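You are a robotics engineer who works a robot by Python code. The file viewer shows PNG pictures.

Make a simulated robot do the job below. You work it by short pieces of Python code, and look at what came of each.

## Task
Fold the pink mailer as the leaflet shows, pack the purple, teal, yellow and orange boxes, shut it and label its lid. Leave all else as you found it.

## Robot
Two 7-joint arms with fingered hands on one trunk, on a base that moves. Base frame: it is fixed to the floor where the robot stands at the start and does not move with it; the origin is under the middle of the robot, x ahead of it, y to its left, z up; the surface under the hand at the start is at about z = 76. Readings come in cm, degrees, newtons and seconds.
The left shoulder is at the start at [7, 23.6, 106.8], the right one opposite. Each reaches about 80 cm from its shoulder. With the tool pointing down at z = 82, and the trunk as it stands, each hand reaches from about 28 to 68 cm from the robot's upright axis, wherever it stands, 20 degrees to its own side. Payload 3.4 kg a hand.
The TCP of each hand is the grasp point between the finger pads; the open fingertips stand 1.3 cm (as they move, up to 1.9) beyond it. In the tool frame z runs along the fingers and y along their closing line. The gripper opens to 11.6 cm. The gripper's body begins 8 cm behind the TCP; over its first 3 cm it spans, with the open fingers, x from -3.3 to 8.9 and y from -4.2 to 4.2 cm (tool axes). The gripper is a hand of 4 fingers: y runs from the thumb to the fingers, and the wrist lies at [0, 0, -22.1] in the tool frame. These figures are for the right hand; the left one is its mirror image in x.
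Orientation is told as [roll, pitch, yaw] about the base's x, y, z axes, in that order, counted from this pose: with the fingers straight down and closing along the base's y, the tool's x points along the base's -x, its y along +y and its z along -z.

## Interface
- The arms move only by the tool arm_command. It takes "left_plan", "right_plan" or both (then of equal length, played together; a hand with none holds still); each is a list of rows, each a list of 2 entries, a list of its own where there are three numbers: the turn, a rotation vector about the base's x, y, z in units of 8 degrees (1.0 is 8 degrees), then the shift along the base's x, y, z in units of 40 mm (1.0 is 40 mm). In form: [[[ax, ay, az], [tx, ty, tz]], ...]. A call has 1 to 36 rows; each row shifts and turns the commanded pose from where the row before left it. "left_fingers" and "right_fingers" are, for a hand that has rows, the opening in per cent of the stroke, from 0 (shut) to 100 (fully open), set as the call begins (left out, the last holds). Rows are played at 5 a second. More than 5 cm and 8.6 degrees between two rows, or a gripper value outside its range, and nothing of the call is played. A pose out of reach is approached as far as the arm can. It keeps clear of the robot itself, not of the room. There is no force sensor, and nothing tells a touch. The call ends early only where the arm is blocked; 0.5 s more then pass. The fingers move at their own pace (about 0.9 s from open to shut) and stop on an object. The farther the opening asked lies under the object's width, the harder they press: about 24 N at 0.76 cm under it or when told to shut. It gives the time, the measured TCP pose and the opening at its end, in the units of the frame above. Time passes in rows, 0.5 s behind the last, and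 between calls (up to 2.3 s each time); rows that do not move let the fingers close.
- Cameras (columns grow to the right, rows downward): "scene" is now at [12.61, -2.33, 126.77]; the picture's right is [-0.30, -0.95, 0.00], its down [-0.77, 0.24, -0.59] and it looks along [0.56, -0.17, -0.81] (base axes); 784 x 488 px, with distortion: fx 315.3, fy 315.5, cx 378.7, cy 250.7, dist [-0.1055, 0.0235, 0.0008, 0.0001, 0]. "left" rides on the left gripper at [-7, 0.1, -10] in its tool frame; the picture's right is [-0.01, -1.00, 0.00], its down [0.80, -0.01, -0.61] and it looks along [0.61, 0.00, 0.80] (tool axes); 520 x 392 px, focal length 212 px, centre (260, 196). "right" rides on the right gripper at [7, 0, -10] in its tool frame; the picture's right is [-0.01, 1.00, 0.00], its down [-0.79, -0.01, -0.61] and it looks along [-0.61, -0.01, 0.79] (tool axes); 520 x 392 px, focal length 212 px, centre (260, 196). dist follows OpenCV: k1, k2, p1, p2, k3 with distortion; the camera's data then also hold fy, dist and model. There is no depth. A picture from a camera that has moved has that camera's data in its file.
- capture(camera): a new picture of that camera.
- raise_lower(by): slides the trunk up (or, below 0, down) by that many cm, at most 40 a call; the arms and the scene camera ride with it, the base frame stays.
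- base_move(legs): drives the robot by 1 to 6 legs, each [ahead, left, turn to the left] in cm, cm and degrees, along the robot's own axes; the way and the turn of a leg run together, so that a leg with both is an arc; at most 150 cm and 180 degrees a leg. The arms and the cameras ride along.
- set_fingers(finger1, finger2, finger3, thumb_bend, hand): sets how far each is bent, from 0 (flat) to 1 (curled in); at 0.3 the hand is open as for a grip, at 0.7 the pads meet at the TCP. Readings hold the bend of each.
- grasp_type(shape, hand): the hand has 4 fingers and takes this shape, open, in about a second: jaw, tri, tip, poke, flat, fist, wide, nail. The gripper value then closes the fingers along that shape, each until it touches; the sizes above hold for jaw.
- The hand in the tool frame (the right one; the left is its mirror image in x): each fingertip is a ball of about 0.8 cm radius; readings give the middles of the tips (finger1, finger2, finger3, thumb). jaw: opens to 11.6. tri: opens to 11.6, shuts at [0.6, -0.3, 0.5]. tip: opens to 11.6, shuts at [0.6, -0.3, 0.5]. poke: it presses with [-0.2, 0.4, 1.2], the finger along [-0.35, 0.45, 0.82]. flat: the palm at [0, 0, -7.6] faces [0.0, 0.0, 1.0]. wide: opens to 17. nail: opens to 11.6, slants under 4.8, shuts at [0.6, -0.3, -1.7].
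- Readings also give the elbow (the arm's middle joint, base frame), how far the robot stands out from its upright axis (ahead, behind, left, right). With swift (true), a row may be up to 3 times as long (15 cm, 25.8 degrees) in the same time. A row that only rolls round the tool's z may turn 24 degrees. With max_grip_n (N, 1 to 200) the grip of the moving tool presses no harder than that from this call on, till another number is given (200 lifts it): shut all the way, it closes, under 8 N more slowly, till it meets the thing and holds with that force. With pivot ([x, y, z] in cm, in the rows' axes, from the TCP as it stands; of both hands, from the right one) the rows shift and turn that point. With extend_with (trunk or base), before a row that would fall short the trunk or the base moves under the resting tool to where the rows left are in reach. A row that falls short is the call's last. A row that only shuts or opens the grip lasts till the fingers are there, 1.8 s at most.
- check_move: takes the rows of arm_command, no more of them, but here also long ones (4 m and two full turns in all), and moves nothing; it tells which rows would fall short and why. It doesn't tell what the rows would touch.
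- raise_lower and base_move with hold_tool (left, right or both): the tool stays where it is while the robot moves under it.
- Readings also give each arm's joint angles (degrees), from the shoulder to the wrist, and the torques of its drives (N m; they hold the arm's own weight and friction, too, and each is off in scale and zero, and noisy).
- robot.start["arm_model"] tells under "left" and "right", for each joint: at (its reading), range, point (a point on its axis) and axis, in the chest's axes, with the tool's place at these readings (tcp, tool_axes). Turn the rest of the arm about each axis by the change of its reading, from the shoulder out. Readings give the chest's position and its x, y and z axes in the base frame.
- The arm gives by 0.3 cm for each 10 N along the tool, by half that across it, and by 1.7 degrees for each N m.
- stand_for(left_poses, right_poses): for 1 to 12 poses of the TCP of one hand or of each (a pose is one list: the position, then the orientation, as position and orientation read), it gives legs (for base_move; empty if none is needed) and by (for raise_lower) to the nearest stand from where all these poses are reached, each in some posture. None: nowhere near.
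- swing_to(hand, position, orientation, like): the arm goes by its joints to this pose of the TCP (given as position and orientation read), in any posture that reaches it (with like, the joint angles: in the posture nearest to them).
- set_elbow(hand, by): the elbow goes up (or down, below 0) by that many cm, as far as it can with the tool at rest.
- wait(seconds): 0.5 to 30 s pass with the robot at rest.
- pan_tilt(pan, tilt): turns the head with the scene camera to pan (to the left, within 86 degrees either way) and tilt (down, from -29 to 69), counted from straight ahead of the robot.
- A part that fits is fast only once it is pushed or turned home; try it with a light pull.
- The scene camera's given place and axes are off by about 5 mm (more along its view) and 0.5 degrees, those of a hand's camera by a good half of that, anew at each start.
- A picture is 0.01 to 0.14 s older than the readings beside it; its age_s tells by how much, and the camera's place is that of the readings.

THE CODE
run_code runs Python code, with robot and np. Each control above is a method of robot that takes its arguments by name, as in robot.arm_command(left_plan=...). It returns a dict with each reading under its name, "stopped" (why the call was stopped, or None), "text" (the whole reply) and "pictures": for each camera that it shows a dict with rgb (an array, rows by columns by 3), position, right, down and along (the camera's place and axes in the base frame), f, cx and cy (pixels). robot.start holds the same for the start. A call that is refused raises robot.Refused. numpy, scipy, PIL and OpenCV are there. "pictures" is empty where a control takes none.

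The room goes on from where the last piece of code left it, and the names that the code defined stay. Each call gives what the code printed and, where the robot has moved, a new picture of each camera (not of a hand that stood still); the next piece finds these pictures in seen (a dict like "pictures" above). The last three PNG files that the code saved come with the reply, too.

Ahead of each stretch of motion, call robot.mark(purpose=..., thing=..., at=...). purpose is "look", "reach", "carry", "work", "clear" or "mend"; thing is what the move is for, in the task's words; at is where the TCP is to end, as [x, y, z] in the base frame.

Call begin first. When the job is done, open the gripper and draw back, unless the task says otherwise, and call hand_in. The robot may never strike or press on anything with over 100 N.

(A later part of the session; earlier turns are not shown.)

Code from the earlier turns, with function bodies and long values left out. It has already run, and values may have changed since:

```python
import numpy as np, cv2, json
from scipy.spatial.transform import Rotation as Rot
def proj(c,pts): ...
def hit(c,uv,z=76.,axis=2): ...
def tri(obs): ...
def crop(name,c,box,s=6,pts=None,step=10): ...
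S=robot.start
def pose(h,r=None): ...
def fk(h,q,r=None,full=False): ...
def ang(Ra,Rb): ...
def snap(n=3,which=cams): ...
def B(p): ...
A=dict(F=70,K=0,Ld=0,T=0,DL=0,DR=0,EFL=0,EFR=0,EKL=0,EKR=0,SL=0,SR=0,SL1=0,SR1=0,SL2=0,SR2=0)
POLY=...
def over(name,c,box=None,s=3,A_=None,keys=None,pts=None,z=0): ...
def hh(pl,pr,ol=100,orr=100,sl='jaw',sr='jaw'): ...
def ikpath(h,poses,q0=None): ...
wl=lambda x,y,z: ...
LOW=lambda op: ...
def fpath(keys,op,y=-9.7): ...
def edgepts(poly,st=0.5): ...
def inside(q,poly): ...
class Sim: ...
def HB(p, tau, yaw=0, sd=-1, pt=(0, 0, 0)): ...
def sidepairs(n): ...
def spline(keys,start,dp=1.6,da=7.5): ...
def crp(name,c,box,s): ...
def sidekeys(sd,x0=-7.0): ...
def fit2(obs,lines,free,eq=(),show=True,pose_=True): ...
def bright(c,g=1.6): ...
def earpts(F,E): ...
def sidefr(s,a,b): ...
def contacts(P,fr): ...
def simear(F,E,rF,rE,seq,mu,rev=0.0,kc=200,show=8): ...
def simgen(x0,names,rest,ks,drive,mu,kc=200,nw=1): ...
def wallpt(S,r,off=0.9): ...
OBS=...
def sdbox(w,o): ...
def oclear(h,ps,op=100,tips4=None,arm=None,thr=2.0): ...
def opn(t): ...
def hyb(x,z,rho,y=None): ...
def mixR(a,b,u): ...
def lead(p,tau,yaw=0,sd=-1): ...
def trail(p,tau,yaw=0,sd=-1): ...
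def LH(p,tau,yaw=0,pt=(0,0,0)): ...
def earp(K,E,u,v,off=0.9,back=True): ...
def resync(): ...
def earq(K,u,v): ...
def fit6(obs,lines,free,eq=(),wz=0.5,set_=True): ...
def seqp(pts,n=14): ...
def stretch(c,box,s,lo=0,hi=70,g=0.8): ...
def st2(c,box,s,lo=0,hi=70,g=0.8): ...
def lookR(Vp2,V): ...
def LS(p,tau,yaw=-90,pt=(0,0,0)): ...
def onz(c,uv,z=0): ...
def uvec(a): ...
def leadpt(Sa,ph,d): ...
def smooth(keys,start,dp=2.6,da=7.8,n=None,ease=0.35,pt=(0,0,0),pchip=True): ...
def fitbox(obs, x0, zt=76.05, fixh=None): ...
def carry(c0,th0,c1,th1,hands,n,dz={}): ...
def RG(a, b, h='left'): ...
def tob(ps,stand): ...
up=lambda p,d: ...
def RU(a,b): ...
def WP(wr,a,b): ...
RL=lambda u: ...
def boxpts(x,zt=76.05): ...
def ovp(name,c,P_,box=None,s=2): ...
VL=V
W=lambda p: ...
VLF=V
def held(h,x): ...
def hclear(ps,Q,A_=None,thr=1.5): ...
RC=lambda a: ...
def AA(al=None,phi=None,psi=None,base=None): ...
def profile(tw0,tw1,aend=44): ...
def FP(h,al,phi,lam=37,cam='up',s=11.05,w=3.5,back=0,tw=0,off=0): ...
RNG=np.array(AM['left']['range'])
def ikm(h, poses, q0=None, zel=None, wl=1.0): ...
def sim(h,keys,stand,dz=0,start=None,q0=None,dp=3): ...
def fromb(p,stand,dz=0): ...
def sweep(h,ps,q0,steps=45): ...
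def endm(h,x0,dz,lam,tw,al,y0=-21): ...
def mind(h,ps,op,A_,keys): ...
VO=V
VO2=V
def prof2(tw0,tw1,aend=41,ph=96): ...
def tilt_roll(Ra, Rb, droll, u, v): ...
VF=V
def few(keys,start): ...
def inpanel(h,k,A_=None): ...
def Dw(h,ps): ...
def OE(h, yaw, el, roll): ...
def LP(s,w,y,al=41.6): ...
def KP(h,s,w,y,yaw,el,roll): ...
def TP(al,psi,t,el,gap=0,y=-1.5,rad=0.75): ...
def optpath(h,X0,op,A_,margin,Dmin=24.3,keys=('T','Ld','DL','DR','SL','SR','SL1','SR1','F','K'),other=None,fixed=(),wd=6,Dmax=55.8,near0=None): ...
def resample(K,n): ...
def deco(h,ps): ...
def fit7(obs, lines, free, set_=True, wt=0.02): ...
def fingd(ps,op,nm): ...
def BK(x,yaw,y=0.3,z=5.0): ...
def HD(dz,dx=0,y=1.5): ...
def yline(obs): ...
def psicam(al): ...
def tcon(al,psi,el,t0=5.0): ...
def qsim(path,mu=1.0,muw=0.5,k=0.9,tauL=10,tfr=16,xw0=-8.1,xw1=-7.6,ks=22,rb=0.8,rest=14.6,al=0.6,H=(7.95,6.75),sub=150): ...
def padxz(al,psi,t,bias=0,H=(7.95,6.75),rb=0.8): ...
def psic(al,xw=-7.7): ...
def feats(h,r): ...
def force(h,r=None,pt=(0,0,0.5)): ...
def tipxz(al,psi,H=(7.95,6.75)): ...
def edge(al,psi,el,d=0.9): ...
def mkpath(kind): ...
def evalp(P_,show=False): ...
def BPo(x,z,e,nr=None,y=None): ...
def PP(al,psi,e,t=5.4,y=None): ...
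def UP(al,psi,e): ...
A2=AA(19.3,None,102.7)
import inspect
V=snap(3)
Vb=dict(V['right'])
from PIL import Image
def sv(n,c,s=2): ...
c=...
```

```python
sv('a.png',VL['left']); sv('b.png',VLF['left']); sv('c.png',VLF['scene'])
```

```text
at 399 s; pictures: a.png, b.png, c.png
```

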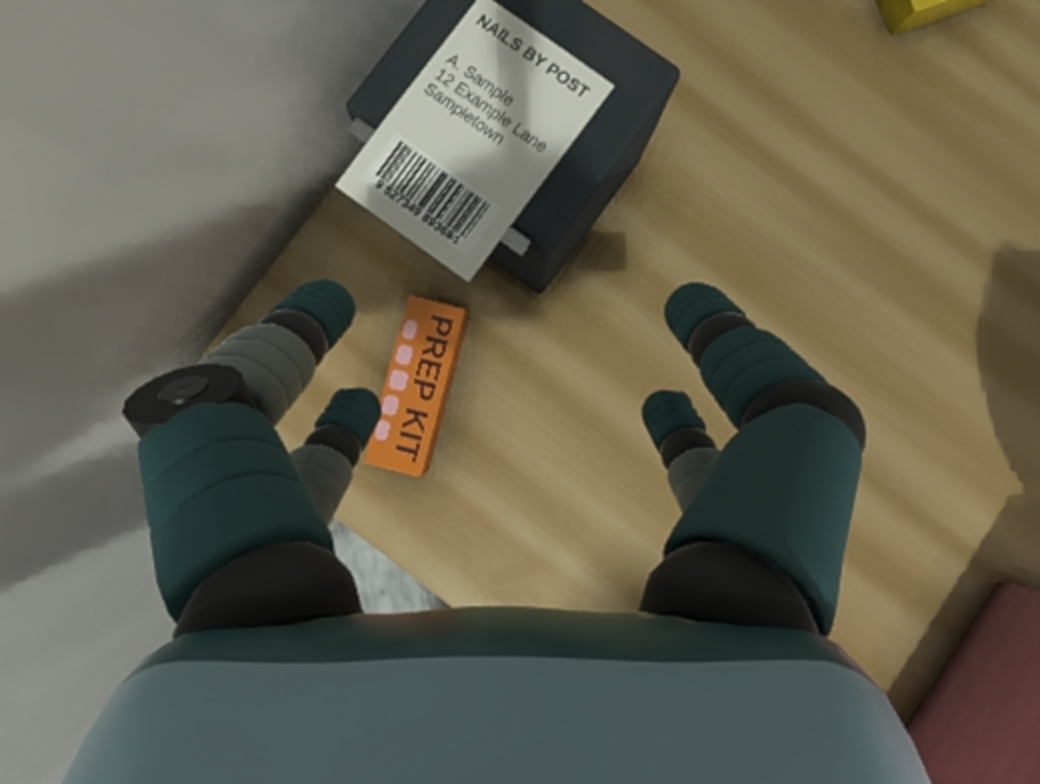

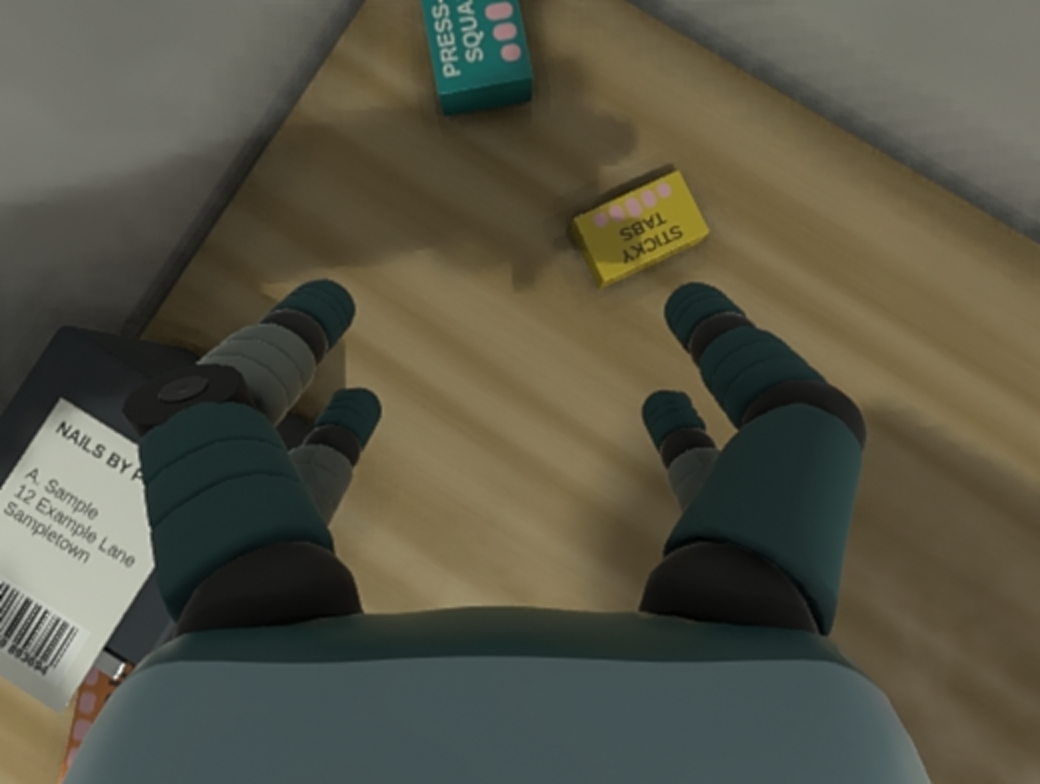

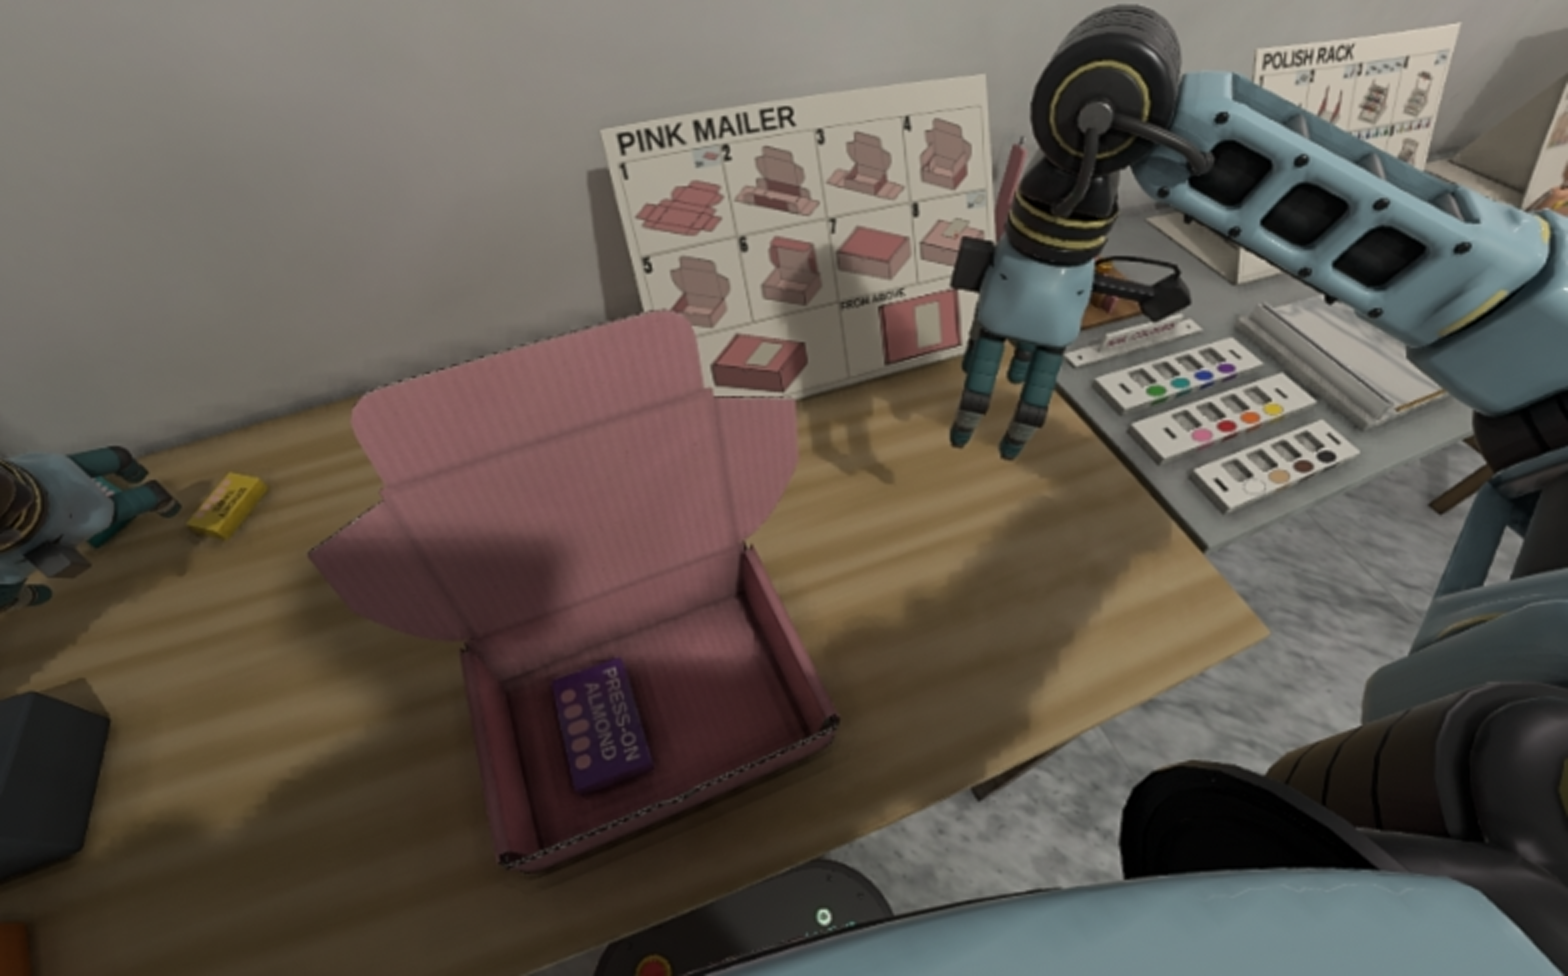

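```python
sv('a.png',VF['right'])
c=VLF['scene']
# rectify leaflet
src=np.float32([[601,128],[986,74],[968,352],[655,408]])/2
M=cv2.getPerspectiveTransform(src,np.float32([[0,0],[1400,0],[1400,1100],[0,1100]]))
Image.fromarray(cv2.warpPerspective(np.clip(c['rgb'],0,255).astype(np.uint8),M,(1400,1100),flags=cv2.INTER_CUBIC)).save('b.png')
crop('c.png',VLF['right'],(0,110,130,230),s=7)
```

```text
at 399 s; pictures: a.png, b.png, c.png
```

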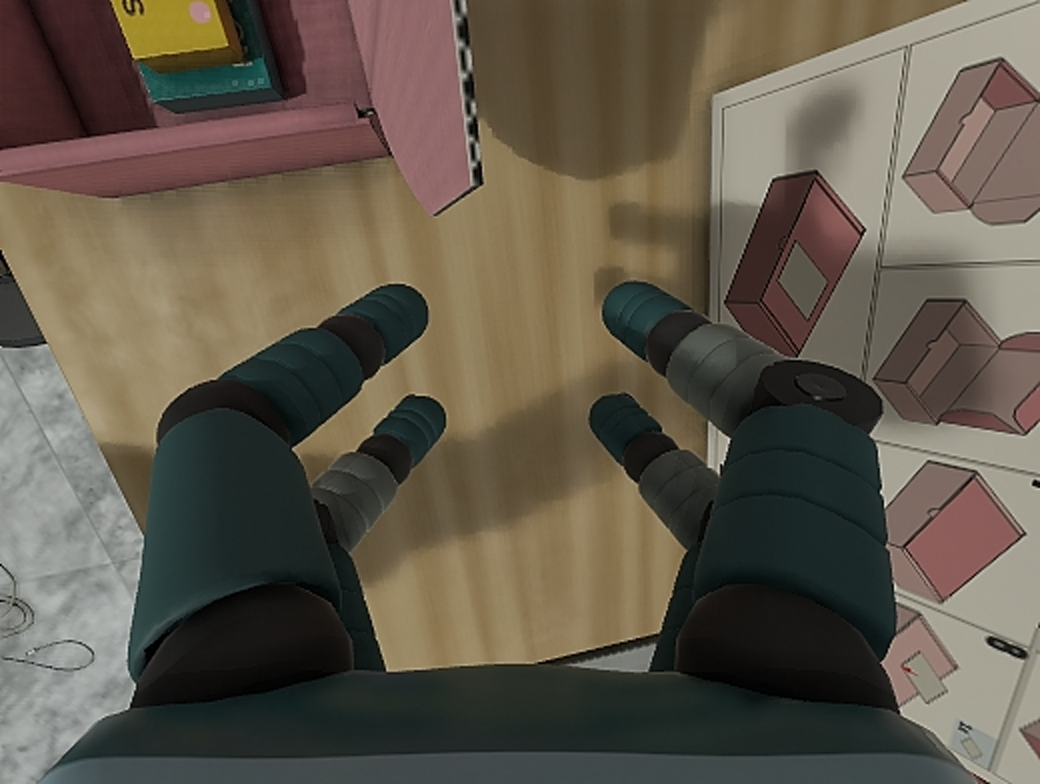

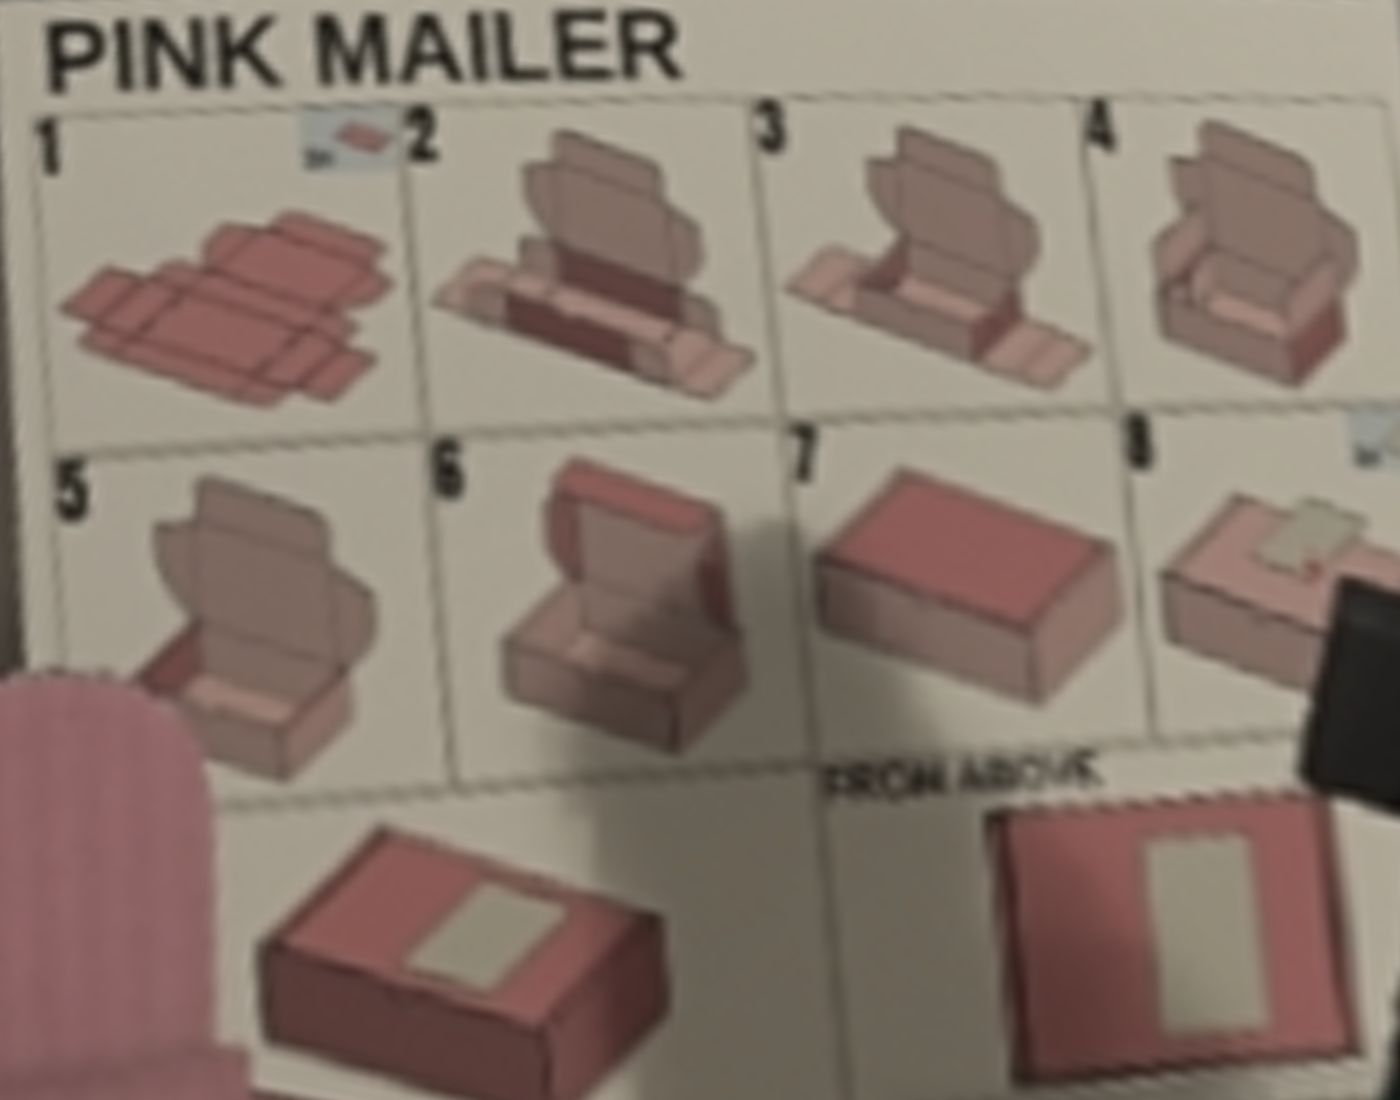

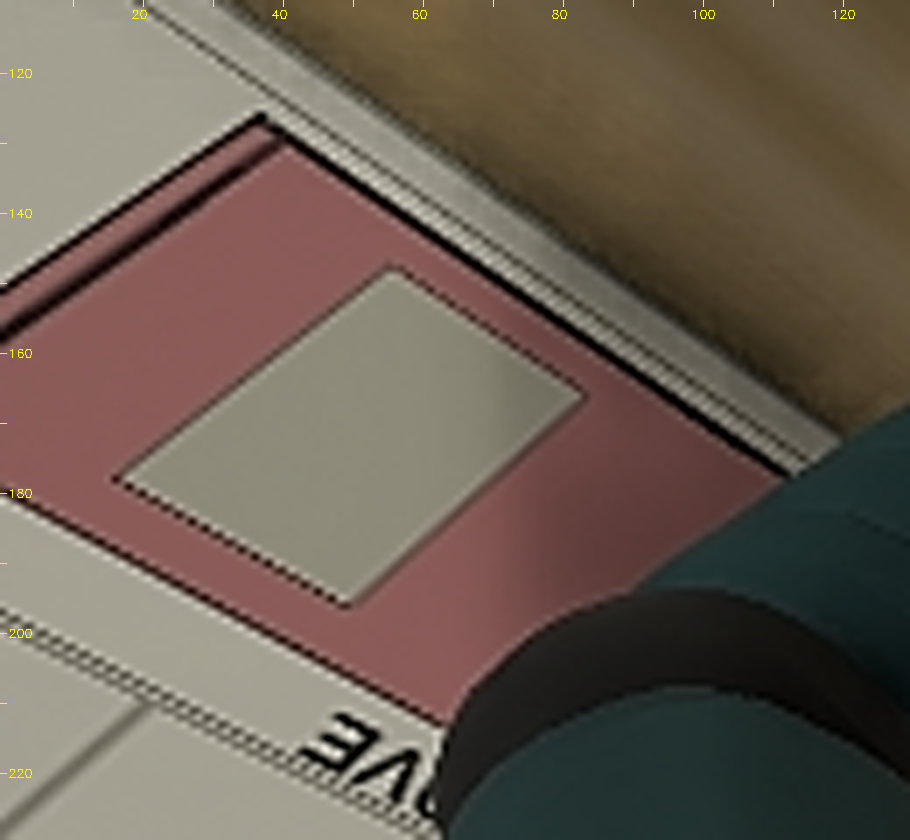

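```python
src=np.float32([[55.7,147.4],[83.2,166.1],[49.6,196.3],[16.3,178.0]])
M=cv2.getPerspectiveTransform(src,np.float32([[-5.7,-3.8],[-5.7,3.8],[5.7,3.8],[5.7,-3.8]]))
for nm,p in dict(FRc=(37,126.3),front=(112,177.7),right=(0,151.3),back1=(0,179.6),back2=(63,213.3),lidr1=(40,129.7),lidr2=(0,158)).items():
    print(nm,np.round(cv2.perspectiveTransform(np.float32([[p]]),M)[0,0],2))
crop('a.png',VL['left'],(155,0,350,160),s=6)
crop('b.png',VO['left'],(140,0,390,90),s=5)
crop('c.png',VLF['left'],(0,150,130,392),s=4)
```

```text
FRc [-7.47 -9.82]
front [-7.75 11.45]
right [ 2.33 -9.86]
back1 [ 7.7  -5.49]
back2 [7.81 8.91]
lidr1 [-7.19 -8.89]
lidr2 [ 3.6  -8.82]
at 399 s; pictures: a.png, b.png, c.png
```

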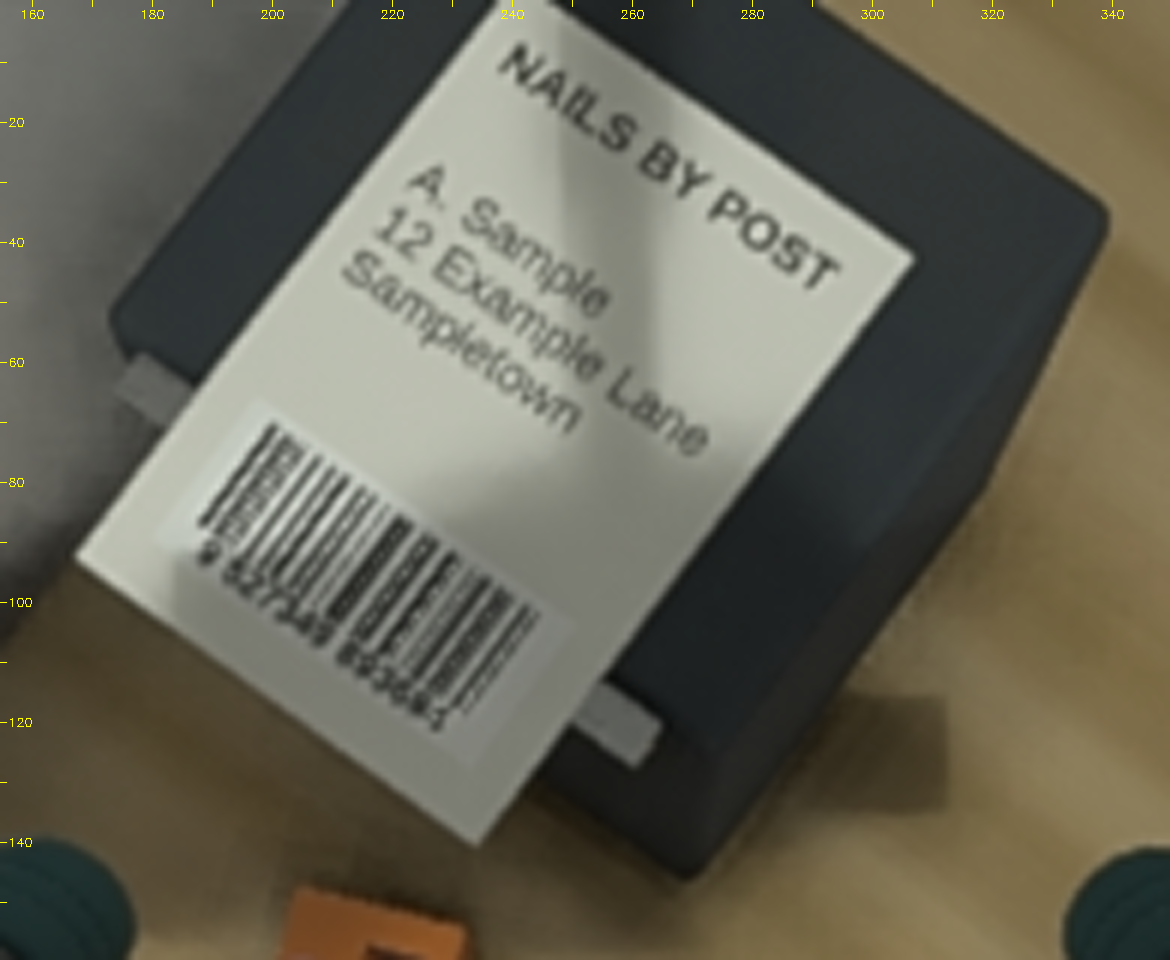

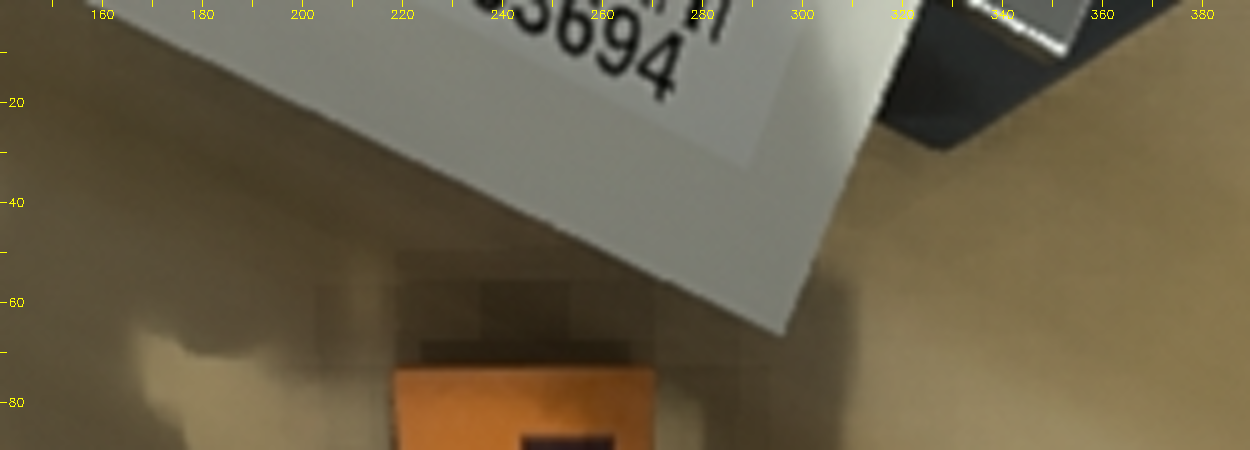

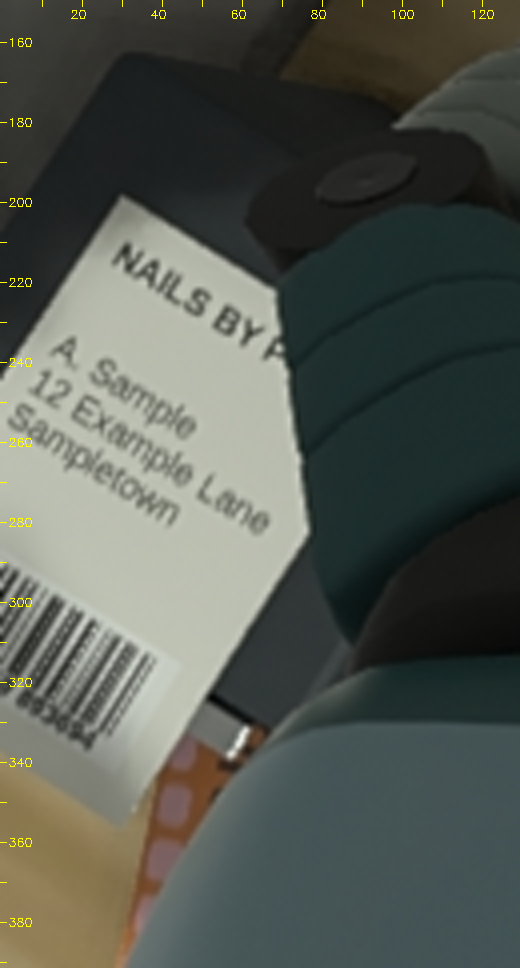

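```python
print(tri([(VL['left'],(234.0,141.0)),(VO['left'],(296.4,67.0)),(VO2['left'],(346.5,99.7))]))
print(tri([(VO['left'],(296.4,67.0)),(VO2['left'],(346.5,99.7))]))
print(tri([(VL['left'],(234.0,141.0)),(VLF['left'],(30.3,356.8))]))
for z in (83.0,83.3,83.6):
    print(z,'VL',[np.round(hit(VL['left'],uv,z),2).tolist() for uv in [(234,141),(167.1,92.3),(307.4,42.6),(241.3,-4.5),(264.7,120.8),(260.8,127.7)]])
    print('  VO',[np.round(hit(VO['left'],uv,z),2).tolist() for uv in [(296.4,67),(157,0),(324.8,0),(352.6,10)]])
    print('  VO2',[np.round(hit(VO2['left'],uv,z),2).tolist() for uv in [(346.5,99.7),(139,0),(401,0)]])
    print('  VLF',[np.round(hit(VLF['left'],uv,z),2).tolist() for uv in [(30.3,356.8),(29.8,198.2)]])
print(OBS)
```

```text
(array([50.04178487, 25.7473517 , 83.57742845]), [2.047561220763209, 3.285732396393706, 4.733589460961261])
(array([50.1655934 , 25.57589546, 83.04567231]), [0.12759453818905522, 0.1854321882757302])
(array([49.93824268, 25.95739023, 83.28415228]), [0.6949730991736507, 0.797740495391342])
83.0 VL [[[49.98, 25.97, 83.0]], [[50.1, 33.77, 83.0]], [[61.69, 25.83, 83.0]], [[61.87, 33.67, 83.0]], [[53.17, 24.76, 83.0]], [[52.43, 24.68, 83.0]]]
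  VO [[[50.17, 25.57, 83.0]], [[50.26, 31.54, 83.0]], [[52.57, 25.5, 83.0]], [[52.7, 24.33, 83.0]]]
  VO2 [[[50.16, 25.56, 83.0]], [[50.22, 30.61, 83.0]], [[52.2, 25.55, 83.0]]]
  VLF [[[49.61, 26.18, 83.0]], [[61.26, 33.99, 83.0]]]
83.3 VL [[[49.92, 25.89, 83.3]], [[50.04, 33.56, 83.3]], [[61.45, 25.75, 83.3]], [[61.63, 33.46, 83.3]], [[53.07, 24.7, 83.3]], [[52.34, 24.62, 83.3]]]
  VO [[[50.15, 25.61, 83.3]], [[50.23, 31.41, 83.3]], [[52.47, 25.55, 83.3]], [[52.6, 24.41, 83.3]]]
  VO2 [[[50.15, 25.67, 83.3]], [[50.2, 30.46, 83.3]], [[52.08, 25.66, 83.3]]]
  VLF [[[49.95, 26.02, 83.3]], [[61.41, 33.7, 83.3]]]
83.6 VL [[[49.86, 25.8, 83.6]], [[49.99, 33.36, 83.6]], [[61.21, 25.67, 83.6]], [[61.39, 33.26, 83.6]], [[52.96, 24.63, 83.6]], [[52.24, 24.55, 83.6]]]
  VO [[[50.12, 25.65, 83.6]], [[50.2, 31.29, 83.6]], [[52.38, 25.59, 83.6]], [[52.5, 24.48, 83.6]]]
  VO2 [[[50.13, 25.79, 83.6]], [[50.18, 30.32, 83.6]], [[51.96, 25.78, 83.6]]]
  VLF [[[50.28, 25.85, 83.6]], [[61.57, 33.42, 83.6]]]
{'disp': ((58.6, 29.45, 79.7), (5.5, 5.9, 3.65), -1), 'label': ((55.6, 29.45, 83.5), (5.75, 3.85, 0.1), -1), 'orange': ((44.2, 26.3, 77.1), (5.1, 1.65, 1.1), 20.6), 'purple': ((50, -51.2, 77.1), (2.9, 4.4, 1.1), 12), 'wall': ((50, 49.5, 100), (100, 10, 100), -1.1)}
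at 399 s; pictures: none, as the robot has not moved
```

```python
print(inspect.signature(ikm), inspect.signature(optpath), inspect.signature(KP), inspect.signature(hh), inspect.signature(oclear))
print({k:(v if np.size(v)<10 else '...') for k,v in S.items() if k not in('pictures','text')} if isinstance(S,dict) else S)
print(np.round(OE('left',0,0,90),2))
print(np.round(OE('right',0,43,90),2))
import dis
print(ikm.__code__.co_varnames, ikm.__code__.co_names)
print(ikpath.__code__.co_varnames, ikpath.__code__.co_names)
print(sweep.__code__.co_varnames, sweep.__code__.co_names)
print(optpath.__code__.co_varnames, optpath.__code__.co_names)
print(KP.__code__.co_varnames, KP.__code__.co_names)
```

```text
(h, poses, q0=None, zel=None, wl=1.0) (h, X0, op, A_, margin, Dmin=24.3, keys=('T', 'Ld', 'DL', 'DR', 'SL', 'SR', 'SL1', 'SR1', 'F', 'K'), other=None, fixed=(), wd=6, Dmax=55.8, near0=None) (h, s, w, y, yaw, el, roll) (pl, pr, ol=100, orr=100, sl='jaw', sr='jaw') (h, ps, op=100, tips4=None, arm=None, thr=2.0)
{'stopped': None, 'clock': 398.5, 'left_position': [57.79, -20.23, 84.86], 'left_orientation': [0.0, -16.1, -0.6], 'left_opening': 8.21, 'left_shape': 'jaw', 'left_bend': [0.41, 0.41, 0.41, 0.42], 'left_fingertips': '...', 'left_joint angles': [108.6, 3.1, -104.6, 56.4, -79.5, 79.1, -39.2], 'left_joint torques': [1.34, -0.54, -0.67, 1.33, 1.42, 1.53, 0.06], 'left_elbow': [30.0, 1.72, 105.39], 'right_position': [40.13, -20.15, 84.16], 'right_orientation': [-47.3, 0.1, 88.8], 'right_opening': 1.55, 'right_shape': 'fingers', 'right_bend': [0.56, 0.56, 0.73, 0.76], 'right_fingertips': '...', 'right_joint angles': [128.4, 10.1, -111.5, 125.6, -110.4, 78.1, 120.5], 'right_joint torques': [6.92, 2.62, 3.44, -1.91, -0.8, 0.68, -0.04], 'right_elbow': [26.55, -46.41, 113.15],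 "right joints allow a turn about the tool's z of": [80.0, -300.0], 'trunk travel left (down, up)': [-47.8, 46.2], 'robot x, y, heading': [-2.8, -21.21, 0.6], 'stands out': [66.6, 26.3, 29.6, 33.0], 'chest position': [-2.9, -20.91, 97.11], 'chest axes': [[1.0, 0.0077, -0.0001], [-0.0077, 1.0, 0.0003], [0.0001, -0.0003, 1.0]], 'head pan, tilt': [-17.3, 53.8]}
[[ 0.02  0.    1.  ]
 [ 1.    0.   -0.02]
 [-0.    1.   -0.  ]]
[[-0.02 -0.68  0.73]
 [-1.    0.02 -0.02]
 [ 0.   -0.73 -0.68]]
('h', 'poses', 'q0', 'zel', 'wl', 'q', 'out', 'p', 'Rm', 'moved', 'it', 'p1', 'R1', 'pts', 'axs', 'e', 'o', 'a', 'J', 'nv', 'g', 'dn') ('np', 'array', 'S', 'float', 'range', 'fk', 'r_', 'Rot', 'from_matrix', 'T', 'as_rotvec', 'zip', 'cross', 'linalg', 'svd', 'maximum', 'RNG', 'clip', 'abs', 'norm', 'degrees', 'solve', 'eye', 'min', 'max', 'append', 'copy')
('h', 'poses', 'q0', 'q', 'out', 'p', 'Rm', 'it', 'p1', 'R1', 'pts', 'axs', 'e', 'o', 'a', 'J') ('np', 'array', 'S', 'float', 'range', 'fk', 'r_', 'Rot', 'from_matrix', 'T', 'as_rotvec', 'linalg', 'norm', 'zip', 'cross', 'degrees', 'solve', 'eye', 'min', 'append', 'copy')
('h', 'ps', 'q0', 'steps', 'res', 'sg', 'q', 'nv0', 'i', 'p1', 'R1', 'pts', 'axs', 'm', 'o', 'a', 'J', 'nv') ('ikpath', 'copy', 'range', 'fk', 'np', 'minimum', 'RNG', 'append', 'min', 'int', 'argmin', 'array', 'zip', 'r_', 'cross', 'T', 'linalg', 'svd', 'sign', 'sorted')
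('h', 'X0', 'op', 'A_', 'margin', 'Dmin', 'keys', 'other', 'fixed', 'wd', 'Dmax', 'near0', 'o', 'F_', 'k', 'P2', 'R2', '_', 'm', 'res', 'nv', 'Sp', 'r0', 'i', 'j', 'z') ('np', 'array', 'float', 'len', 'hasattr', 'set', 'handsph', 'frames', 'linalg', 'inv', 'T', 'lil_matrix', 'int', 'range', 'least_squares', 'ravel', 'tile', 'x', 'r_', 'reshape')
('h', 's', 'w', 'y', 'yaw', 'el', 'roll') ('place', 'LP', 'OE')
at 399 s; pictures: none, as the robot has not moved
```

```python
pl,Rl=pose('left')
Rg=OE('left',0.4,3,90); pg=np.array([50.7,29.4,83.1])
pre=(pg-8*Rg[:,2]+[0,0,0.5],Rg)
keys=[(pl+[0,0,4],Rl),(np.array([50,2,93.]),OE('left',0,45,120)),(np.array([42,22,87.]),OE('left',0,12,92)),pre,(pg,Rg)]
print(np.round(Rl,2), [ (r,round(ang(Rl,OE('left',0,106,r)),1)) for r in (0,90,180,-90)])
print(np.round(RNG,0) if not isinstance(RNG,dict) else RNG)
```

```text
[[-0.96  0.01  0.28]
 [ 0.01  1.   -0.  ]
 [-0.28  0.   -0.96]] [(0, np.float64(32.1)), (90, np.float64(95.1)), (180, np.float64(179.3)), (-90, np.float64(93.7))]
[[ -66.  170.]
 [ -23.  147.]
 [-147.  147.]
 [   2.  144.]
 [-164.  164.]
 [-115.  115.]
 [-172.  172.]]
at 399 s; pictures: none, as the robot has not moved
```

```python
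def rep(h,ps,q0=None,every=1,**kw):
    out=ikm(h,ps,q0,**kw)
    return out
keys=[(pl+[0,0.5,3],OE('left',0,73,2)),(np.array([53,-2,92.]),OE('left',0,52,30)),(np.array([46,19,88.]),OE('left',0,20,75)),pre,(pg,Rg)]
ps=smooth(keys,(pl,Rl),dp=4,da=7.8)
print(len(ps))
o=ikm('left',ps)
print(type(o),type(o[0]),o[0])
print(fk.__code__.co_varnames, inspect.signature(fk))
```

```text
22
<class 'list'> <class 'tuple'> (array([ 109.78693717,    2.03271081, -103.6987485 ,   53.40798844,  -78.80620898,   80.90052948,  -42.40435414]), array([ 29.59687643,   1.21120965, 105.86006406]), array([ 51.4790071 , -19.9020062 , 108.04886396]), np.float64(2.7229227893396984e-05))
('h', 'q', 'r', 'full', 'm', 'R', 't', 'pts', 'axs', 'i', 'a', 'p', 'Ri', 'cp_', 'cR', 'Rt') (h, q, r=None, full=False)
at 399 s; pictures: none, as the robot has not moved
```

```python
def show(h,ps,q0=None,**kw):
    o=ikm(h,ps,q0,**kw)
    for (p,_),(q,e,w,er) in zip(ps,o): print(np.round(p,1),np.round(q).astype(int),'elb',np.round(e,1),'wr',np.round(w,1),round(float(er),2))
    return o
o=show('left',ps)
qg=o[-1][0]
Rp=OE('left',0,15,90); pp=B([-5.0,-2.0,9.7])
keys2=[(pg+[-1,0,4],Rg),(np.array([45,5,89.5]),OE('left',0,9,90)),(pp+[0,0,2],Rp),(pp,Rp)]
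ps2=smooth(keys2,(pg,Rg),dp=4)
print(); o2=show('left',ps2,qg)
```

```text
[ 57.8 -20.   86.8] [ 110    2 -104   53  -79   81  -42] elb [ 29.6   1.2 105.9] wr [ 51.5 -19.9 108. ] 0.0
[ 57.8 -19.3  88.3] [ 111    4 -103   55  -79   81  -45] elb [ 29.4   2.  106.6] wr [ 51.1 -19.2 109.5] 0.0
[ 57.3 -17.3  89.6] [ 114   10 -103   64  -80   80  -46] elb [ 28.9   4.9 107.7] wr [ 49.7 -17.1 110.4] 0.0
[ 56.5 -14.   90.6] [ 117   19 -104   76  -83   78  -47] elb [ 27.7   9.1 108.7] wr [ 47.6 -13.9 110.9] 0.0
[ 55.4 -10.   91.3] [ 120   29 -106   88  -87   75  -50] elb [ 25.8  13.6 109.2] wr [ 45.  -10.  110.9] 0.0
[54.2 -6.1 91.8] [ 123   39 -107   99  -92   73  -54] elb [ 23.3  17.9 109. ] wr [ 42.3  -5.9 110.4] 0.0
[53.2 -2.6 92. ] [ 125   48 -109  108  -98   70  -59] elb [ 20.7  21.4 108. ] wr [ 39.8  -2.3 109.6] 0.0
[52.3  0.3 91.9] [ 126   56 -110  115 -103   68  -65] elb [ 18.1  24.1 106.7] wr [ 37.7   0.8 108.6] 0.0
[51.5  2.9 91.7] [ 127   64 -112  120 -107   65  -71] elb [ 15.5  26.3 105.1] wr [ 35.8   3.6 107.4] 0.0
[50.6  5.4 91.4] [ 128   71 -114  125 -112   63  -79] elb [ 12.9  28.  103.1] wr [ 34.1   6.3 106.1] 0.0
[49.8  7.9 90.9] [ 128   79 -115  128 -116   60  -87] elb [ 10.1  29.3 100.9] wr [ 32.4   8.9 104.6] 0.0
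[48.9 10.3 90.3] [ 128   87 -117  131 -120   57  -95] elb [ 7.2 30.  98.5] wr [ 30.8  11.3 103. ] 0.0
[48.1 12.7 89.7] [ 127   95 -118  134 -125   53 -105] elb [ 4.2 30.3 96. ] wr [ 29.2  13.7 101.2] 0.0
[47.2 15.3 89. ] [ 126  104 -119  135 -129   48 -114] elb [ 0.9 30.  93.7] wr [27.5 16.  99. ] 0.0
[46.3 18.  88.3] [ 124  112 -119  136 -133   40 -123] elb [-2.3 29.1 91.6] wr [25.8 18.5 96.6] 0.0
[45.3 21.1 87.4] [ 120  119 -120  134 -137   29 -133] elb [-5.5 27.8 90.2] wr [24.1 21.5 93.6] 0.0
[44.1 25.2 86.1] [ 115  124 -121  129 -137   13 -143] elb [-8.2 26.7 90.2] wr [22.3 25.4 90. ] 0.0
[43.  28.5 84.7] [ 111  126 -122  122 -138    0 -148] elb [-9.1 26.4 90.8] wr [21.  28.8 86.8] 0.0
[42.8 29.5 83.9] [ 113  126 -126  119 -140   -6 -151] elb [-9.1 26.2 90. ] wr [20.7 29.9 84.9] 0.0
[45.1 29.5 83.4] [ 121  123 -132  116 -140   -4 -153] elb [-7.  26.7 88.6] wr [23.  29.9 84.4] 0.0
[48.3 29.5 83.2] [ 132  120 -140  111 -139   -1 -154] elb [-4.  27.4 87.4] wr [26.2 29.8 84.3] 0.0
[50.7 29.4 83.1] [ 142  118 -148  107 -139    1 -154] elb [-1.7 27.7 86.7] wr [28.6 29.7 84.3] 0.0

[50.2 29.4 85.3] [ 136  116 -141  110 -140    2 -151] elb [-2.3 28.1 88. ] wr [28.1 29.7 86.4] 0.0
[49.6 29.4 87.2] [ 129  115 -134  112 -138    3 -149] elb [-3.  28.4 89.3] wr [27.5 29.7 88.4] 0.0
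[48.8 28.2 87.9] [ 128  117 -131  116 -138    6 -150] elb [-3.8 28.  89. ] wr [26.7 28.6 89.2] 0.0
[48.  25.6 88.4] [ 132  121 -133  122 -142   12 -148] elb [-4.4 27.3 87.4] wr [25.9 25.9 89.9] 0.0
[47.2 21.8 88.9] [ 136  124 -136  130 -150   20 -142] elb [-4.6 26.6 85.9] wr [25.2 22.2 90.7] 0.0
[46.5 17.3 89.2] [ 144  128 -143  138 -155   30 -142] elb [-3.9 25.3 83.1] wr [24.5 17.7 91.4] 0.0
[45.8 12.6 89.4] [ 153  132 -154  144 -161   41 -142] elb [-2.2 23.9 80.4] wr [23.9 13.1 92. ] 0.0
[45.3  8.1 89.5] [ 161  132 -165  149 -170   51 -137] elb [ 0.4 23.6 79.4] wr [23.4  8.6 92.6] 0.0
[44.9  4.2 89.5] [ 171  138 -178  151 -176   61 -141] elb [ 3.3 21.  76.5] wr [23.1  4.8 93.1] 0.0
[44.6  0.1 89.5] [ 180  149 -191  152 -185   70 -146] elb [ 6.2 16.5 73.4] wr [22.8  0.6 93.5] 0.0
[44.3 -4.5 89.4] [ 186  159 -204  150 -196   77 -150] elb [ 8.8 11.6 71.6] wr [22.6 -4.  93.8] 0.0
[44.  -9.3 89.3] [ 190  167 -216  146 -207   82 -150] elb [10.7  7.3 71. ] wr [22.4 -8.8 94.1] 0.0
[ 43.8 -13.9  89.2] [ 194  174 -225  141 -215   86 -149] elb [12.3  3.7 71.1] wr [ 22.2 -13.4  94.3] 0.0
[ 43.5 -17.9  88.9] [ 197  179 -231  135 -220   88 -147] elb [13.5  0.9 71.6] wr [ 22.1 -17.4  94.3] 0.0
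[ 43.4 -21.1  88.6] [ 199  183 -235  130 -223   90 -144] elb [14.3 -1.1 72.1] wr [ 22.  -20.6  94.2] 0.0
[ 43.3 -22.9  88.3] [ 200  186 -237  126 -224   90 -142] elb [14.5 -2.2 72.4] wr [ 21.9 -22.4  94. ] 0.0
[ 43.3 -23.3  87.8] [ 200  186 -237  125 -225   89 -142] elb [14.3 -2.3 72.3] wr [ 21.9 -22.8  93.6] 0.0
[ 43.3 -23.3  85.9] [ 195  185 -237  125 -227   85 -141] elb [12.4 -2.  71.5] wr [ 21.9 -22.8  91.7] 0.0
at 399 s; pictures: none, as the robot has not moved
```

```python
from scipy.optimize import minimize
def marg(q): return np.minimum(q-RNG[:,0],RNG[:,1]-q)
def track(h,ps,q0=None,off=np.zeros(3)):
    # min-norm tracking with joint-limit avoidance in null space
    return ikm(h,[(p-off,R_) for p,R_ in ps],q0)
res=[]
for roll in (90,-90):
  Rg=OE('left',0.4,3,roll); Rp=OE('left',0,15,roll); sg=np.sign(roll)
  pre=(pg-6*Rg[:,2]+[0,0,0.5],Rg)
  keys=[(pl+[0,0.5,3],OE('left',0,73,2*sg)),(np.array([54,-2,92.]),OE('left',0,52,30*sg)),(np.array([47,19,88.]),OE('left',0,20,75*sg)),pre,(pg,Rg)]
  ps=smooth(keys,(pl,Rl),dp=4,da=7.8)
  keys2=[(pg+[-1,0,4],Rg),(np.array([46,5,89.5]),OE('left',0,9,roll)),(pp+[0,0,2],Rp),(pp,Rp)]
  ps2=smooth(keys2,(pg,Rg),dp=4)
  for dx in (0,-6,-12,-18):
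    for dy in (0,-8):
      for dz in (0,10):
        off=np.array([dx,dy,dz],float)
        # base moves during the first stretch
        n=len(ps); full=[(p-off*min(1,(i+1)/6),R_) for i,(p,R_) in enumerate(ps)]+[(p-off,R_) for p,R_ in ps2]
        o=ikm('left',full)
        m=np.array([marg(x[0]) for x in o])
        print(roll,off,'min',np.round(m.min(),0),np.unravel_index(m.argmin(),m.shape),'err',round(max(x[3] for x in o),2),'grasp',np.round(o[n-1][0]).astype(int),np.round(o[n-1][1]+off),'place',np.round(o[-1][0]).astype(int),np.round(o[-1][1]+off))
```

```text
90 [0. 0. 0.] min -90.0 (np.int64(38), np.int64(2)) err 0.0 grasp [ 141  117 -148  107 -148    0 -146] [-2. 28. 87.] place [ 195  185 -237  125 -227   85 -141] [12. -2. 72.]
90 [ 0.  0. 10.] min -88.0 (np.int64(38), np.int64(2)) err 0.0 grasp [ 155  125 -167   95 -152  -10 -152] [-1. 25. 92.] place [ 179  182 -234  117 -238   65 -131] [ 5. -1. 80.]
90 [ 0. -8.  0.] min -63.0 (np.int64(19), np.int64(6)) err 0.0 grasp [ 173  139 -144   90  -83   35 -234] [ 3. 14. 78.] place [ 127   14 -127  138 -149   92  -44] [ 26.  -1. 112.]
90 [ 0. -8. 10.] min -76.0 (np.int64(38), np.int64(2)) err 0.0 grasp [  91   85 -138   77  -98  -43 -165] [  8.  22. 105.] place [ 168  176 -221  130 -230   56 -141] [-0. -5. 80.]
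90 [-6.  0.  0.] min -82.0 (np.int64(38), np.int64(2)) err 0.0 grasp [ 169  113 -173   96 -145    2 -148] [-2. 28. 86.] place [ 200  188 -229  115 -222   78 -142] [ 9. -3. 73.]
90 [-6.  0. 10.] min -99.0 (np.int64(18), np.int64(4)) err 0.0 grasp [ 108   64 -164   83 -247   52    0] [ 10.  27. 108.] place [ 111   -8 -135  108 -151   85  -39] [ 23.  -3. 115.]
90 [-6. -8.  0.] min -15.0 (np.int64(31), np.int64(4)) err 0.0 grasp [  88   87 -111   78 -115  -23 -153] [ 2. 22. 96.] place [ 129   13 -133  128 -151   80  -45] [ 20.  -1. 113.]
90 [-6. -8. 10.] min -69.0 (np.int64(38), np.int64(2)) err 0.0 grasp [ 186  121 -189   64 -179  -22 -122] [ 2. 18. 93.] place [ 176  182 -214  120 -223   52 -146] [-2. -8. 80.]
90 [-12.   0.   0.] min -92.0 (np.int64(19), np.int64(4)) err 0.0 grasp [ 121   65 -159   81 -248   33    1] [  3.  27. 101.] place [ 115    5 -123  104 -149   77  -59] [ 17.   3. 107.]
90 [-12.   0.  10.] min -99.0 (np.int64(18), np.int64(4)) err 0.0 grasp [  85   63 -132   68 -256   40    3] [  6.  26. 104.] place [ 108   -7 -137   97 -154   75  -43] [ 18.  -2. 114.]
90 [-12.  -8.   0.] min -75.0 (np.int64(28), np.int64(6)) err 0.0 grasp [  96   71 -126   62 -109  -27 -148] [ 2. 20. 97.] place [ 152  -29 -159  116   37  -45 -184] [  5. -19. 117.]
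90 [-12.  -8.  10.] min -77.0 (np.int64(16), np.int64(4)) err 0.0 grasp [  31   51  -22   43 -194  -28 -114] [ 3. 15. 93.] place [  31   22  -57  109 -207   68 -115] [ 6.  3. 85.]
90 [-18.   0.   0.] min -123.0 (np.int64(30), np.int64(6)) err 0.94 grasp [  88    1 -246   62 -182   64 -293] [13.  6. 95.] place [ 124  -80 -221   90 -190    8 -268] [ -8. -24.  99.]
90 [-18.   0.  10.] min -1029.0 (np.int64(6), np.int64(0)) err 5.56 grasp [1120 -343 -325   44  259 -323   88] [ 4. 12. 89.] place [1093 -394 -375   83  124 -326  207] [ -6. -13.  86.]
90 [-18.  -8.   0.] min -1041.0 (np.int64(13), np.int64(6)) err 4.67 grasp [ -123   129  -224    34  -561   335 -1178] [ 2. 15. 89.] place [ -50  179 -327  102 -689  305 -940] [  8.  -6. 113.]
90 [-18.  -8.  10.] min -239.0 (np.int64(23), np.int64(6)) err 2.58 grasp [226 179  55   8  47  66 102] [ 6. -2. 90.] place [196 190 157  95 145  44 210] [ -5. -11.  82.]
-90 [0. 0. 0.] min -90.0 (np.int64(38), np.int64(2)) err 0.0 grasp [ 142  118 -148  107 -131    1   17] [-2. 28. 87.] place [ 195  185 -237  125 -227   85   39] [12. -2. 72.]
-90 [ 0.  0. 10.] min -88.0 (np.int64(38), np.int64(2)) err 0.0 grasp [ 155  125 -167   95 -152  -10   28] [-1. 25. 92.] place [ 179  182 -234  117 -238   65   49] [ 5. -1. 80.]
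-90 [ 0. -8.  0.] min -8.0 (np.int64(33), np.int64(3)) err 0.0 grasp [ 158  125 -148   90  -56   20  -66] [ 0. 18. 83.] place [  46   28  -70  138  -18 -101 -113] [23.  5. 80.]
-90 [ 0. -8. 10.] min 0.0 (np.int64(33), np.int64(3)) err 0.0 grasp [  87   85 -132   77  -99  -43   15] [  8.  22. 105.] place [  79   28 -115  130   -8 -101  -70] [ 28.   5. 101.]
-90 [-6.  0.  0.] min -82.0 (np.int64(38), np.int64(2)) err 0.0 grasp [ 169  113 -173   96 -146    2   32] [-2. 28. 86.] place [ 200  188 -229  115 -222   78   38] [ 9. -3. 73.]
-90 [-6.  0. 10.] min -100.0 (np.int64(18), np.int64(4)) err 0.0 grasp [ 108   65 -164   83 -247   52  180] [ 10.  27. 108.] place [ 111   -8 -135  108 -151   85  141] [ 23.  -3. 115.]
-90 [-6. -8.  0.] min -18.0 (np.int64(21), np.int64(2)) err 0.0 grasp [ 182  125 -165   78  -65   23  -63] [ 1. 18. 82.] place [ 76  33 -89 128   2 -93 -91] [21.  8. 91.]
-90 [-6. -8. 10.] min -69.0 (np.int64(38), np.int64(2)) err 0.0 grasp [ 186  121 -189   64 -179  -22   58] [ 2. 18. 93.] place [ 176  182 -214  120 -223   52   34] [-2. -8. 80.]
-90 [-12.   0.   0.] min -91.0 (np.int64(19), np.int64(4)) err 0.0 grasp [ 119   67 -155   81 -250   32  180] [  3.  28. 101.] place [ 115    5 -123  104 -149   77  121] [ 17.   3. 107.]
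-90 [-12.   0.  10.] min -103.0 (np.int64(19), np.int64(4)) err 0.0 grasp [  71   66 -108   68 -265   33  182] [  4.  27. 102.] place [ 108   -7 -137   97 -154   75  137] [ 18.  -2. 114.]
-90 [-12.  -8.   0.] min 19.0 (np.int64(33), np.int64(3)) err 0.0 grasp [  96   71 -126   62 -109  -27   32] [ 2. 20. 97.] place [ 105   27 -115  116   17  -78  -70] [ 16.   5. 103.]
-90 [-12.  -8.  10.] min -51.0 (np.int64(37), np.int64(4)) err 0.0 grasp [  38   57  -45   43 -163  -28   51] [ 3. 17. 95.] place [  15    7  -39  109 -214   58   47] [ 1. -3. 81.]
-90 [-18.   0.   0.] min -210.0 (np.int64(3), np.int64(4)) err 4.93 grasp [  79   -2 -261   62 -351  297   77] [12.  5. 91.] place [ 119   -3 -133   90 -324  298  -55] [ 10.  -0. 109.]
-90 [-18.   0.  10.] min -341.0 (np.int64(3), np.int64(0)) err 4.63 grasp [ 446   22 -202   44  154   56  219] [ 10.  14. 103.] place [381 -18 -30  83 132  46  42] [-3. -7. 84.]
-90 [-18.  -8.   0.] min -179.0 (np.int64(21), np.int64(1)) err 1.9 grasp [ 244 -202 -116   34 -139   52  -91] [ 8.  8. 87.] place [ 216 -104 -142  102 -205   28  -56] [ -7. -31.  92.]
-90 [-18.  -8.  10.] min -637.0 (np.int64(24), np.int64(5)) err 5.39 grasp [ 127   88 -216   11 -249  411  183] [-15.  22. 104.] place [-170  230 -172   95 -384  696  512] [ -8. -26.  90.]
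at 399 s; pictures: none, as the robot has not moved
```

```python
def jac(h,q):
    p1,R1,pts,axs=fk(h,q,full=True)
    J=np.array([np.r_[np.cross(a,p1-o),a*20] for o,a in zip(pts,axs)]).T
    return p1,R1,pts,J
def solve(h,P,q0,it=60):
    q=np.array(q0,float)
    for _ in range(it):
        p1,R1,pts,J=jac(h,q)
        e=np.r_[P[0]-p1,20*Rot.from_matrix(P[1]@R1.T).as_rotvec()]
        if np.linalg.norm(e)<1e-3: break
        dq=np.degrees(J.T@np.linalg.solve(J@J.T+0.5*np.eye(6),e)); q+=dq*min(1,10/abs(dq).max())
    return q,np.linalg.norm(e)
def nullwalk(h,P,q0,n=60,st=4):
    q1,e=solve(h,P,q0,200); out=[]
    if e>0.05: return out
    for sg in (1,-1):
        q=q1.copy(); nv0=None; L=[]
        for i in range(n):
            p1,R1,pts,J=jac(h,q); nv=np.linalg.svd(J)[2][-1]
            if nv0 is None: nv=nv*np.sign(nv[2])*sg
            elif nv@nv0<0: nv=-nv
            nv0=nv; L.append((q.copy(),pts[3].copy()))
            q,_=solve(h,P,q+nv*st,10)
        out=L[::-1] if sg==1 else out+L[1:]
    return out
Rg=OE('left',8,3,-90); Rp=OE('left',8,15,-90)
for off in ([0,0,0],[-6,0,0],[-10,0,0],[0,0,10],[-8,-6,0]):
    off=np.array(off,float)
    for nm,P,q0 in (('grasp',(pg-off+[0,-.6,0],Rg),[87,85,-120,77,-99,-43,15]),('place',(pp-off,Rp),[79,28,-115,130,-8,-101,-70])):
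        W=[(q,e) for q,e in nullwalk('left',P,q0) if marg(q).min()>0]
        if not W: print(off,nm,'none'); continue
        b=max(W,key=lambda x:marg(x[0]).min())
        print(off,nm,len(W),'best',round(marg(b[0]).min()),np.round(b[0]).astype(int),np.round(b[1]+off),'ends',np.round(W[0][1]+off),np.round(W[-1][1]+off))
```

```text
[0. 0. 0.] grasp 66 best 31 [ 25 102 -57 113 -53 -36 -32] [  3.  30. 101.] ends [ 19.  19. 112.] [-1. 29. 90.]
[0. 0. 0.] place 54 best 17 [  24   -6  -62  119  -50  -97 -132] [16. -2. 73.] ends [  4. -10.  73.] [ 18. -10. 117.]
[-6.  0.  0.] grasp 71 best 43 [  -8   59    8  101    3  -14 -124] [-2. 26. 83.] ends [-2. 26. 83.] [ 1. 30. 97.]
[-6.  0.  0.] place 65 best 21 [ 117   -2 -119  109   40  -92  -53] [ 23.  -0. 108.] ends [  4. -10.  73.] [ 14.  -9. 116.]
[-10.   0.   0.] grasp 70 best 52 [   8   60   -7   92   -1  -13 -118] [-2. 26. 84.] ends [-1. 24. 80.] [ 2. 29. 99.]
[-10.   0.   0.] place 62 best 25 [ 109    2 -116  102   32  -90  -61] [ 20.   2. 105.] ends [ 3. -9. 74.] [ 11.  -9. 115.]
[ 0.  0. 10.] grasp 67 best 43 [ 12  87 -53 101 -67 -42 -27] [  6.  30. 104.] ends [-1. 22. 88.] [  7.  30. 105.]
[ 0.  0. 10.] place 66 best 26 [  18    3  -67  111  -53  -88 -116] [13.  2. 81.] ends [-2. -9. 83.] [ 26.  -9. 117.]
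[-8. -6.  0.] grasp 70 best 58 [   2   67   -2   86   -1   -4 -112] [-1. 22. 86.] ends [-1. 22. 86.] [ 1. 24. 98.]
[-8. -6.  0.] place 72 best 27 [  31    5  -51  117  -34  -88 -131] [11. -3. 75.] ends [  1. -15.  73.] [ 10. -14. 117.]
at 399 s; pictures: none, as the robot has not moved
```

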